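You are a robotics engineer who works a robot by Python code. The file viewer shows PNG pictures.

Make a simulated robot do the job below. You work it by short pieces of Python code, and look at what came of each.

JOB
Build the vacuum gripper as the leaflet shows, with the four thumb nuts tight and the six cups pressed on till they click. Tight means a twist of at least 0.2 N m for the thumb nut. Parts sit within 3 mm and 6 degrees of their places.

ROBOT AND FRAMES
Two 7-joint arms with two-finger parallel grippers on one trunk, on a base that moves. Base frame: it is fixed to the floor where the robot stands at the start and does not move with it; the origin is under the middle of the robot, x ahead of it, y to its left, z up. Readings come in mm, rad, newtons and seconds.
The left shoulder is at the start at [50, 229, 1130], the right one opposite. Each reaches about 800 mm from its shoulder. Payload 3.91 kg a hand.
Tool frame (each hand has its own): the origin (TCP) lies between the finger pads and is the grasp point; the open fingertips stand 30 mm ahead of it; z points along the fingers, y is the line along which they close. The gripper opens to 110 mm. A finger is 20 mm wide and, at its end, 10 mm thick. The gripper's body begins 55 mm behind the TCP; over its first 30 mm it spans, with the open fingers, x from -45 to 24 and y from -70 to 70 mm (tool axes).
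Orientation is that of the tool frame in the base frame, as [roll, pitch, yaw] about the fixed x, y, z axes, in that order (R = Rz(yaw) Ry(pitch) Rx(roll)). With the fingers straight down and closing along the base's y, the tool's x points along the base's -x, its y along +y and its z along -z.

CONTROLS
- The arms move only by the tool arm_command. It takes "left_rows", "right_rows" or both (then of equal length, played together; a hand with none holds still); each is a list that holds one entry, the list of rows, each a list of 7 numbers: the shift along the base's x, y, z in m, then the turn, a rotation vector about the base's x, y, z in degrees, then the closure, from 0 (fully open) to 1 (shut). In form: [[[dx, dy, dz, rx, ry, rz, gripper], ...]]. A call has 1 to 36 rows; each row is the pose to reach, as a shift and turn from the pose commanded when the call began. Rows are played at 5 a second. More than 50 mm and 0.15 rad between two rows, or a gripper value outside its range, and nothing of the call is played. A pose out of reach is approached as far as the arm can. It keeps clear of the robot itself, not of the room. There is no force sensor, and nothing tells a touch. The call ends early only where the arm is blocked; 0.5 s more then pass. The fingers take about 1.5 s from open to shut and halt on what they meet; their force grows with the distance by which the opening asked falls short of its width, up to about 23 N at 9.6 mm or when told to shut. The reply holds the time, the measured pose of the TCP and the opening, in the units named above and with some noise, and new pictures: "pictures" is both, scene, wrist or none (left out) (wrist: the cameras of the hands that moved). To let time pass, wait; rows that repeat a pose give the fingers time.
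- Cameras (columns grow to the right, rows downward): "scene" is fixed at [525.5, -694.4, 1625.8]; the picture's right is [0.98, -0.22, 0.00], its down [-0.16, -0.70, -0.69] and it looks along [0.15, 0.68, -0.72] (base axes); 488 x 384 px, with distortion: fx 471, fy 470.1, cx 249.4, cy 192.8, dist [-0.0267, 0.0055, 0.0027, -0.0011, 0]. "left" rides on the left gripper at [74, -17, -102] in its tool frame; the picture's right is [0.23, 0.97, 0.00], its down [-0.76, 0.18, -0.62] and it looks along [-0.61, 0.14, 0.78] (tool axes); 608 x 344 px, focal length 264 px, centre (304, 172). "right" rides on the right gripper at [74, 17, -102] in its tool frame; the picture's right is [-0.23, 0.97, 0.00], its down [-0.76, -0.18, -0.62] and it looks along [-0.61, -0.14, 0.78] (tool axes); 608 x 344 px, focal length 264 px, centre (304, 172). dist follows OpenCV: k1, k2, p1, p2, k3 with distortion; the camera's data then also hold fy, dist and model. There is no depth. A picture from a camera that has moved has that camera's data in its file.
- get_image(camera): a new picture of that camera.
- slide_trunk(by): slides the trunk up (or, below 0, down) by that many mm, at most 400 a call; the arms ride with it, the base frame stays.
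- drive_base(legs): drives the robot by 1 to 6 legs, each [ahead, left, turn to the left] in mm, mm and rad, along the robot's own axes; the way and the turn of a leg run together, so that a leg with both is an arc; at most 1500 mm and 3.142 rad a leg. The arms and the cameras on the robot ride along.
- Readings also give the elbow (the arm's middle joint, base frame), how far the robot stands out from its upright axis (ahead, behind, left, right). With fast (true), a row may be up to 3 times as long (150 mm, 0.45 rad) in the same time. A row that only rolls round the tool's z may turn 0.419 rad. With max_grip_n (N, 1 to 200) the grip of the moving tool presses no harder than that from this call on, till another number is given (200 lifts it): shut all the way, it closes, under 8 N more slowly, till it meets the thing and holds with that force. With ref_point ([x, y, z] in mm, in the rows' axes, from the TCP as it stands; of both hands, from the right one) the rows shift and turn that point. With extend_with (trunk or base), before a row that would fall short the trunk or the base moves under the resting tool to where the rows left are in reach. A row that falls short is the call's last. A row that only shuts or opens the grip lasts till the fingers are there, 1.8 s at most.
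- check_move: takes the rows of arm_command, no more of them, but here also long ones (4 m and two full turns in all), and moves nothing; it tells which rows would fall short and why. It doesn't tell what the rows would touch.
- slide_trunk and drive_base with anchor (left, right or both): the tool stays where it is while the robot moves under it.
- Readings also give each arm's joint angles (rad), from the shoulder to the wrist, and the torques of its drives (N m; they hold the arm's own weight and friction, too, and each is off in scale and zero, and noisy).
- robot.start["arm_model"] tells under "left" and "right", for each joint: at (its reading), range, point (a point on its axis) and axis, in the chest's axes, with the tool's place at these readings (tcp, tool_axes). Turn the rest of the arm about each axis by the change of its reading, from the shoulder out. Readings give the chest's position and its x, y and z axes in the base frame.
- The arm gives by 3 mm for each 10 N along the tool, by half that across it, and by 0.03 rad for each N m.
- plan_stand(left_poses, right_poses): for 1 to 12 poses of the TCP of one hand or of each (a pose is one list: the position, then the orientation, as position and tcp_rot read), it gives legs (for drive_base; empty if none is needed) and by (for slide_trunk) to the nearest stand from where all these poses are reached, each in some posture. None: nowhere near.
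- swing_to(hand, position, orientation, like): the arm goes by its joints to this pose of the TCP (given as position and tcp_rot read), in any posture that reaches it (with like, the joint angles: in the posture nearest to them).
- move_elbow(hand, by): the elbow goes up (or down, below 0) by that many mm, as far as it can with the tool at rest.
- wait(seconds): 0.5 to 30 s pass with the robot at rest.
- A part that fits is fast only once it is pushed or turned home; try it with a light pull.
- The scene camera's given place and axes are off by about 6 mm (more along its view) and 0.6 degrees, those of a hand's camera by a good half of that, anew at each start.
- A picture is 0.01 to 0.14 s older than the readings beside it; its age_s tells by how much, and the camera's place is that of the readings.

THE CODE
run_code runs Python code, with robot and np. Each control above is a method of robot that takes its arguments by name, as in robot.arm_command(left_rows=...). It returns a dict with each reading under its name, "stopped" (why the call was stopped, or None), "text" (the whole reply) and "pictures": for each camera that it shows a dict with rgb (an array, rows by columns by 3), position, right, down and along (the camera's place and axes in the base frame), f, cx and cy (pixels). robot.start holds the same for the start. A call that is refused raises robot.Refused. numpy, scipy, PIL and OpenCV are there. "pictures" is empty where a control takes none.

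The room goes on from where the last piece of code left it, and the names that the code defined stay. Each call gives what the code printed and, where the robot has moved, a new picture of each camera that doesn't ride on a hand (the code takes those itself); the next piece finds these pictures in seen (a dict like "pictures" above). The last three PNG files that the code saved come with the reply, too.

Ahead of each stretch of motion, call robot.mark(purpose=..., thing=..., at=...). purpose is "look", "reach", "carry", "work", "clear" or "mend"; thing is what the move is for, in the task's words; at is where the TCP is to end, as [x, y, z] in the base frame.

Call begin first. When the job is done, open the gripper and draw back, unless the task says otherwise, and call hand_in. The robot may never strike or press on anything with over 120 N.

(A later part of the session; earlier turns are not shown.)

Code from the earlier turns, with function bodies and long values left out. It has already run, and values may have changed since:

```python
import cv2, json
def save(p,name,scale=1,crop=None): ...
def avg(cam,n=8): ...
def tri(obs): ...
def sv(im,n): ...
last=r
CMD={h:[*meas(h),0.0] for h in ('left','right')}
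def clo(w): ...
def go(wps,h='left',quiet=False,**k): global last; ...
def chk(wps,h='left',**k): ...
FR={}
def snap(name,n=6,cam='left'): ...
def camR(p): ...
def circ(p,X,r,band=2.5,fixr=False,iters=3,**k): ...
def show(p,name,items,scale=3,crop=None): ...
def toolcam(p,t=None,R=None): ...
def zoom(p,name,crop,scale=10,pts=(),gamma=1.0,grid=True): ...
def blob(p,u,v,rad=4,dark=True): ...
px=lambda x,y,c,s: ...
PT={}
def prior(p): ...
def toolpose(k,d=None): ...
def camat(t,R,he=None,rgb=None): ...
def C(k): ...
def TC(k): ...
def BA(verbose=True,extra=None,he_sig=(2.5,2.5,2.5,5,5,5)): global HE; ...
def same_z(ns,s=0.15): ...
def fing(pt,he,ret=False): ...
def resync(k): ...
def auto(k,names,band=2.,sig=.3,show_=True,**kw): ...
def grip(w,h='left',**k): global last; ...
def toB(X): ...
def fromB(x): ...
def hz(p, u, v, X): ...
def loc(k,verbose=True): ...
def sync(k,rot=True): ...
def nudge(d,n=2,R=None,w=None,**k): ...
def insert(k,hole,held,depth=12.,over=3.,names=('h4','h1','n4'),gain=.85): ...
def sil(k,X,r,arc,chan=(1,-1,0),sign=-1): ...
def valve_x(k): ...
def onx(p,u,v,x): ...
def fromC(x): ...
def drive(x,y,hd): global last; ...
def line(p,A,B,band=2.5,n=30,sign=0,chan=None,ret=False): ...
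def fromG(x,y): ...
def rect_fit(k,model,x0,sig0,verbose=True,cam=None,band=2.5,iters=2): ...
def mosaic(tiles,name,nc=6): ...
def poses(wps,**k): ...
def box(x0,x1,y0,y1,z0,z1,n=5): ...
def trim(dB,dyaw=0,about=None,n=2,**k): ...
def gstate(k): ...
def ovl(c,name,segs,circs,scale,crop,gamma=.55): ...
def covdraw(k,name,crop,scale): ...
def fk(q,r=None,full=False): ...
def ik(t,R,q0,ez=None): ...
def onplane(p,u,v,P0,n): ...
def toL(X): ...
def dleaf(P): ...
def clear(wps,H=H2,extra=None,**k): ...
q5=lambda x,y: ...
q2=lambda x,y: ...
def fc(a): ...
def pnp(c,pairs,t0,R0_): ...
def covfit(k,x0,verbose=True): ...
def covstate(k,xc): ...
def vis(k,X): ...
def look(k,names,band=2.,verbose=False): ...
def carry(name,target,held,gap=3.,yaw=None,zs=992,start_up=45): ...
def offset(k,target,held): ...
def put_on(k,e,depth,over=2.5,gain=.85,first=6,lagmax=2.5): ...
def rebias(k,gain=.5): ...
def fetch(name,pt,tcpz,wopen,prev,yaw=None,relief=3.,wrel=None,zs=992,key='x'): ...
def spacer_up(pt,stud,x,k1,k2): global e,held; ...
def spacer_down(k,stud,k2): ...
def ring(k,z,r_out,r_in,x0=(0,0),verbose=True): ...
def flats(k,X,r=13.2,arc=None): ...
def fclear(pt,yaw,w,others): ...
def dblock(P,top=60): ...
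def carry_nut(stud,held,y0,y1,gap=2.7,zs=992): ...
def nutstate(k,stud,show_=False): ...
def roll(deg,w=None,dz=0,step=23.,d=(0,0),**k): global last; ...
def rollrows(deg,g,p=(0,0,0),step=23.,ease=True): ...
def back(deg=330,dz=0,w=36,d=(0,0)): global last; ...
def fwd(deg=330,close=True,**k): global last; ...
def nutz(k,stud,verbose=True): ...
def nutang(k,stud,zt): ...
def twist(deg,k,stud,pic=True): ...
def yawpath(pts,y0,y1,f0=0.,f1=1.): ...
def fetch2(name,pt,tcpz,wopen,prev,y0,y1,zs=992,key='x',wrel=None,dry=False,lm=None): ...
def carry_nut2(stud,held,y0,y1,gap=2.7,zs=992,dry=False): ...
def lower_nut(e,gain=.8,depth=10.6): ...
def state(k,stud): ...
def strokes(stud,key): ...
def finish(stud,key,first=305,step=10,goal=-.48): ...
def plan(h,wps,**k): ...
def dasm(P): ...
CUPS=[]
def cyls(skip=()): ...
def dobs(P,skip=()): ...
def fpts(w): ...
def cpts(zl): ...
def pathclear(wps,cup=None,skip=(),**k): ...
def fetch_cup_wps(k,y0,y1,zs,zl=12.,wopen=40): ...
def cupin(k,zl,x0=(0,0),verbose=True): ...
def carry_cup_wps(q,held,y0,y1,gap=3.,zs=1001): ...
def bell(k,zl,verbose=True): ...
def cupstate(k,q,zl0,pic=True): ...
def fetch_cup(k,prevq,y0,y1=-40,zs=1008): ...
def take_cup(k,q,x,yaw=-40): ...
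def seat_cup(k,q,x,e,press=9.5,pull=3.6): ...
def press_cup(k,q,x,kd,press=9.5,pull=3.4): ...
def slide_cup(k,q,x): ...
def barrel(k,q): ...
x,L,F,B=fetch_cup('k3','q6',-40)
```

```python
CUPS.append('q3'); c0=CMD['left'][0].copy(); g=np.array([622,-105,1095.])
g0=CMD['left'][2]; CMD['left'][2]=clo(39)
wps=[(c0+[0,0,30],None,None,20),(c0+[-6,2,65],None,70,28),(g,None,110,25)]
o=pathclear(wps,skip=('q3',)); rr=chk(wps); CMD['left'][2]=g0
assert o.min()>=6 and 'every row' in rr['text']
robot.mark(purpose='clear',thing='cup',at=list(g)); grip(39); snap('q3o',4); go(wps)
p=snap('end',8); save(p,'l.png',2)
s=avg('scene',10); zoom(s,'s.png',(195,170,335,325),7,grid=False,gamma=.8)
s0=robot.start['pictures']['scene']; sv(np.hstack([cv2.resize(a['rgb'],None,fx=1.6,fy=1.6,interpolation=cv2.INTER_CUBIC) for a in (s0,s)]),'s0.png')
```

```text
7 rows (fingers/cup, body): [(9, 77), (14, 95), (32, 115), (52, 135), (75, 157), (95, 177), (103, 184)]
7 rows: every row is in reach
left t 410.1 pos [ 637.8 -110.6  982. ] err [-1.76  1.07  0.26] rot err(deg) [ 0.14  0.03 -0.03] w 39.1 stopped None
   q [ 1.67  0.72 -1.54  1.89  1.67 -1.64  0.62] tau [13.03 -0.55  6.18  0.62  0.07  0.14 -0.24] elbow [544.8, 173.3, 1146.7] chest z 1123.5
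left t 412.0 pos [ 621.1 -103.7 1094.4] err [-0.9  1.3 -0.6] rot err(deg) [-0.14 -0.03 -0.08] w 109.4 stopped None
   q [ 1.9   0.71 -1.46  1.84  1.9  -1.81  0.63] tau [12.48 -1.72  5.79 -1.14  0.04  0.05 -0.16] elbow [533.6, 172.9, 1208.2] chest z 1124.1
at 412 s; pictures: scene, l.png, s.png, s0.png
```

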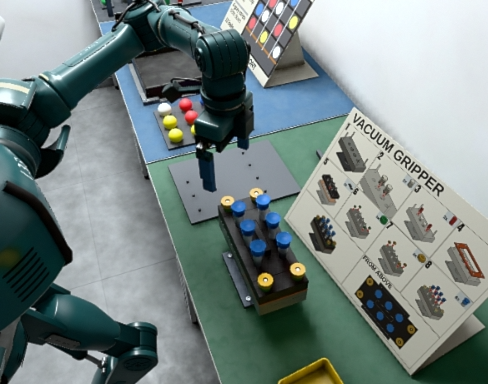

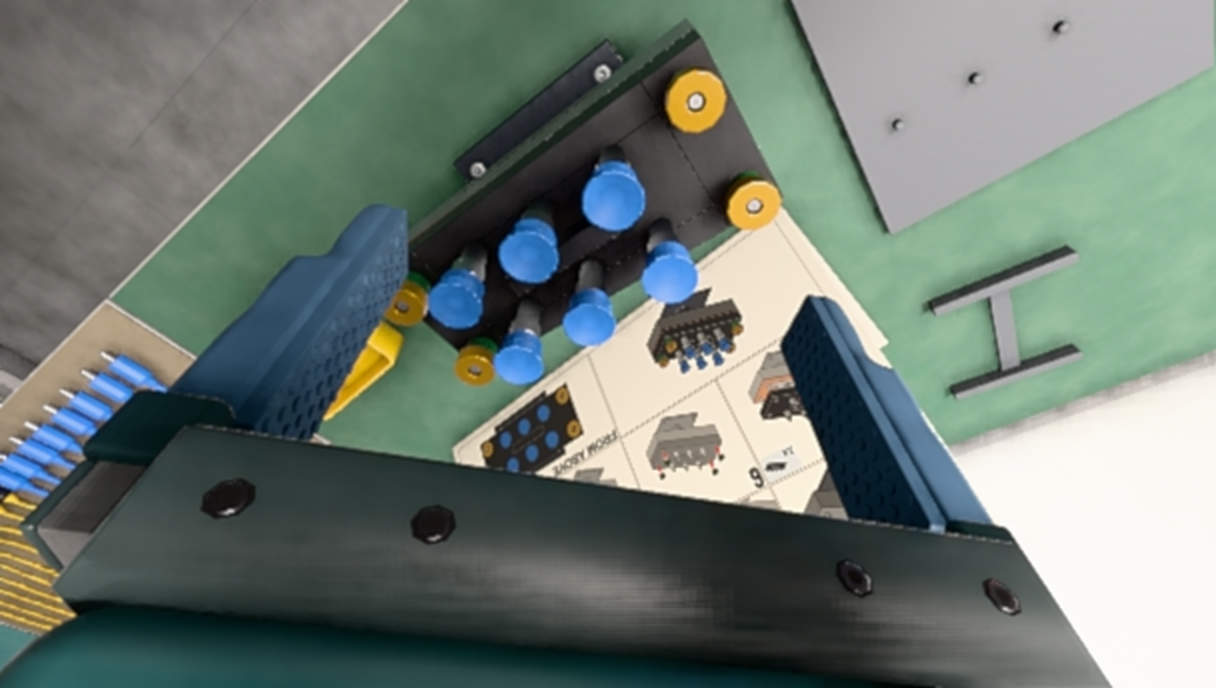

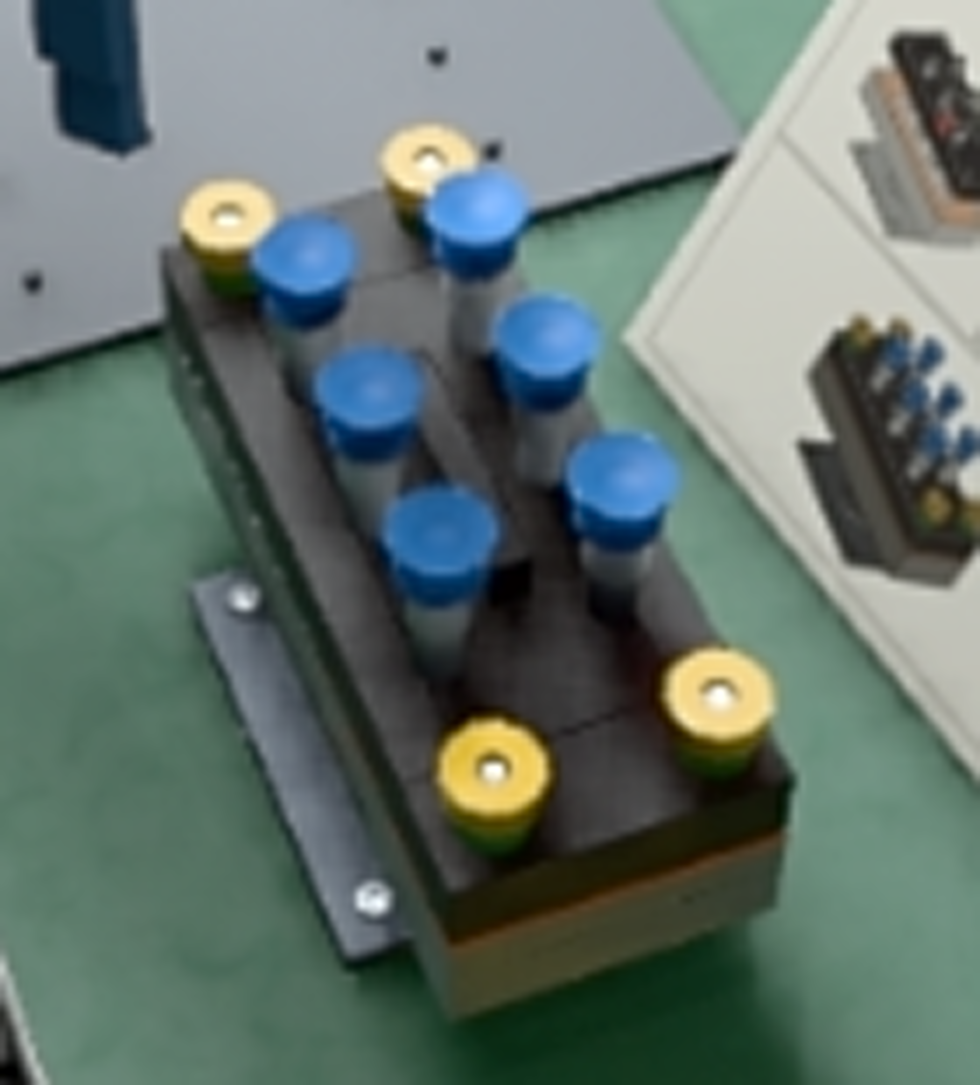

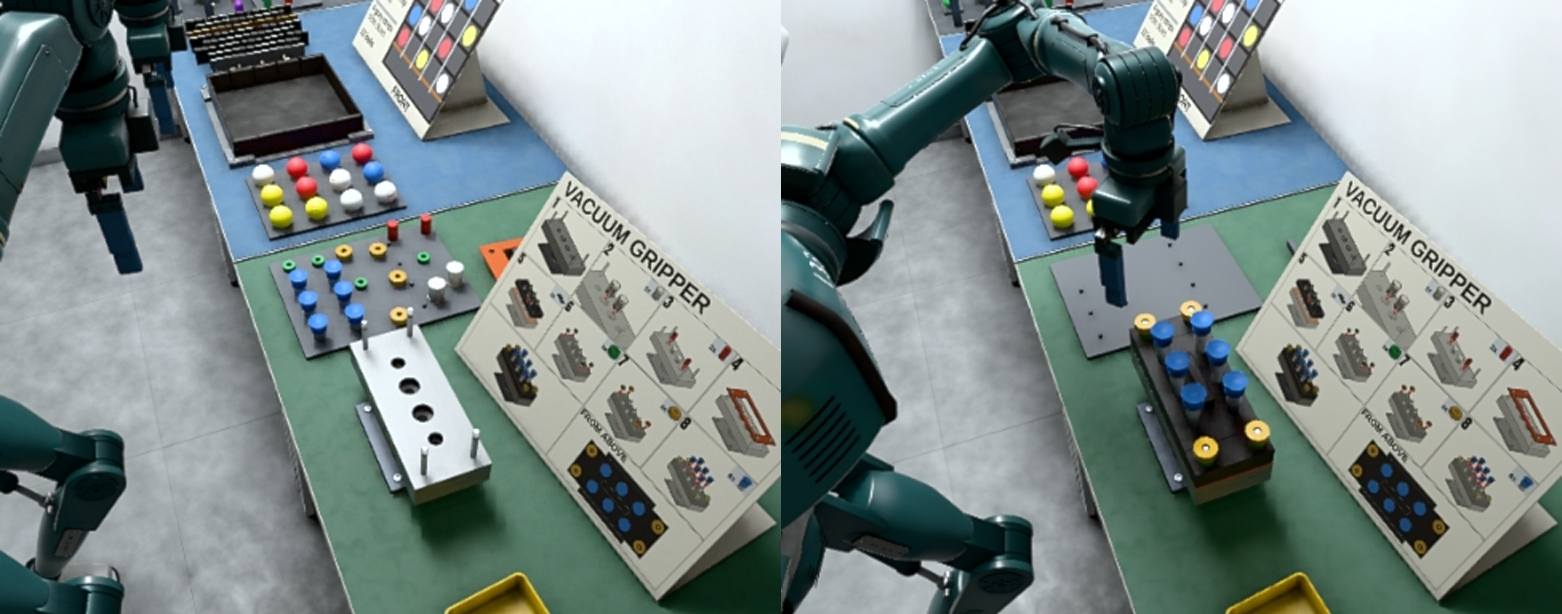

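```python
look('end',['tA','tB','tC','tD'],verbose=True); c=C('end'); o=np.array(c['position'])
items=[]
for q in ['q1','q2','q3','q4','q5','q6']:
    S=PT[q]; az=np.degrees(np.arctan2(*(o-S)[1::-1]))
    f=circ(c,S+[0,0,35],14.05,band=1.8,arc=(az+70,az+290),fixr=True,chan=(-1,0,1),sign=-1); d=f['X']-o; s=((S-o)[:2]@d[:2])/(d[:2]@d[:2]); Y=o+s*d
    print(q,'lip centre off its place',(f['X']-S)[:2],'mad',round(f['mad'],2))
for s,k,a0 in (('sA','k3c',29.0),('sB','k6c',1.3),('sC','k4c',20.4),('sD','end',1.6)):
    zt=nutz(k,s); print(s,'flat now',nutang(k,s,zt),'when tightened',a0)
print(last['left_width'],last['right_width'],last['left_position'],last['right_position'])
```

```text
tA [ 0.03 -0.15] 13.37 0.11 72 True
   tB [-0.18 -0.14] 13.43 0.09 72 False
   tD [-0.38  0.4 ] 13.01 0.07 72 True
look end ['tA', 'tD'] d [ 0.1   0.06  0.25 -0.16 -0.24  0.06] max res px 0.32
q1 lip centre off its place [ 0.7 -0.8] mad 0.07
q2 lip centre off its place [ 0.64 -0.74] mad 0.13
q3 lip centre off its place [ 0.81 -0.62] mad 0.17
q4 lip centre off its place [ 0.64 -0.65] mad 0.08
q5 lip centre off its place [ 0.2  -0.37] mad 0.1
q6 lip centre off its place [ 0.6  -0.47] mad 0.15
   nut top - tip 1.69 side [ 0.02 -0.09] r 13.41 mad 0.11
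sA flat now (np.float64(27.8), np.float64(0.17)) when tightened 29.0
   nut top - tip 1.51 side [ 0.01 -0.06] r 13.35 mad 0.13
sB flat now (np.float64(2.0), np.float64(0.19)) when tightened 1.3
   nut top - tip 1.52 side [-0.06 -0.01] r 13.38 mad 0.11
sC flat now (np.float64(21.5), np.float64(0.14)) when tightened 20.4
   nut top - tip 0.49 side [0.01 0.01] r 12.93 mad 0.07
sD flat now (np.float64(10.3), np.float64(0.0)) when tightened 1.6
109.4 110.0 [621.1, -103.7, 1094.4] [399.6, -675.9, 999.8]
at 412 s; pictures: none, as the robot has not moved
```

```python
for k in ('k1c','k1f','k5c','k5f'):
    zt=nutz(k,'sD'); print(k,nutang(k,'sD',zt))
```

```text
nut top - tip 1.62 side [-0.18 -0.3 ] r 13.33 mad 0.22
k1c (np.float64(3.0), np.float64(0.11))
   nut top - tip 1.71 side [0.03 0.05] r 13.32 mad 0.19
k1f (np.float64(1.3), np.float64(0.08))
   nut top - tip 1.38 side [-0.27 -0.18] r 12.95 mad 0.08
k5c (np.float64(3.7), np.float64(0.05))
   nut top - tip 1.57 side [-0.21 -0.14] r 12.81 mad 0.09
k5f (np.float64(4.5), np.float64(0.02))
at 412 s; pictures: none, as the robot has not moved
```

Request:
hand_in()

```text
Handed in.
```

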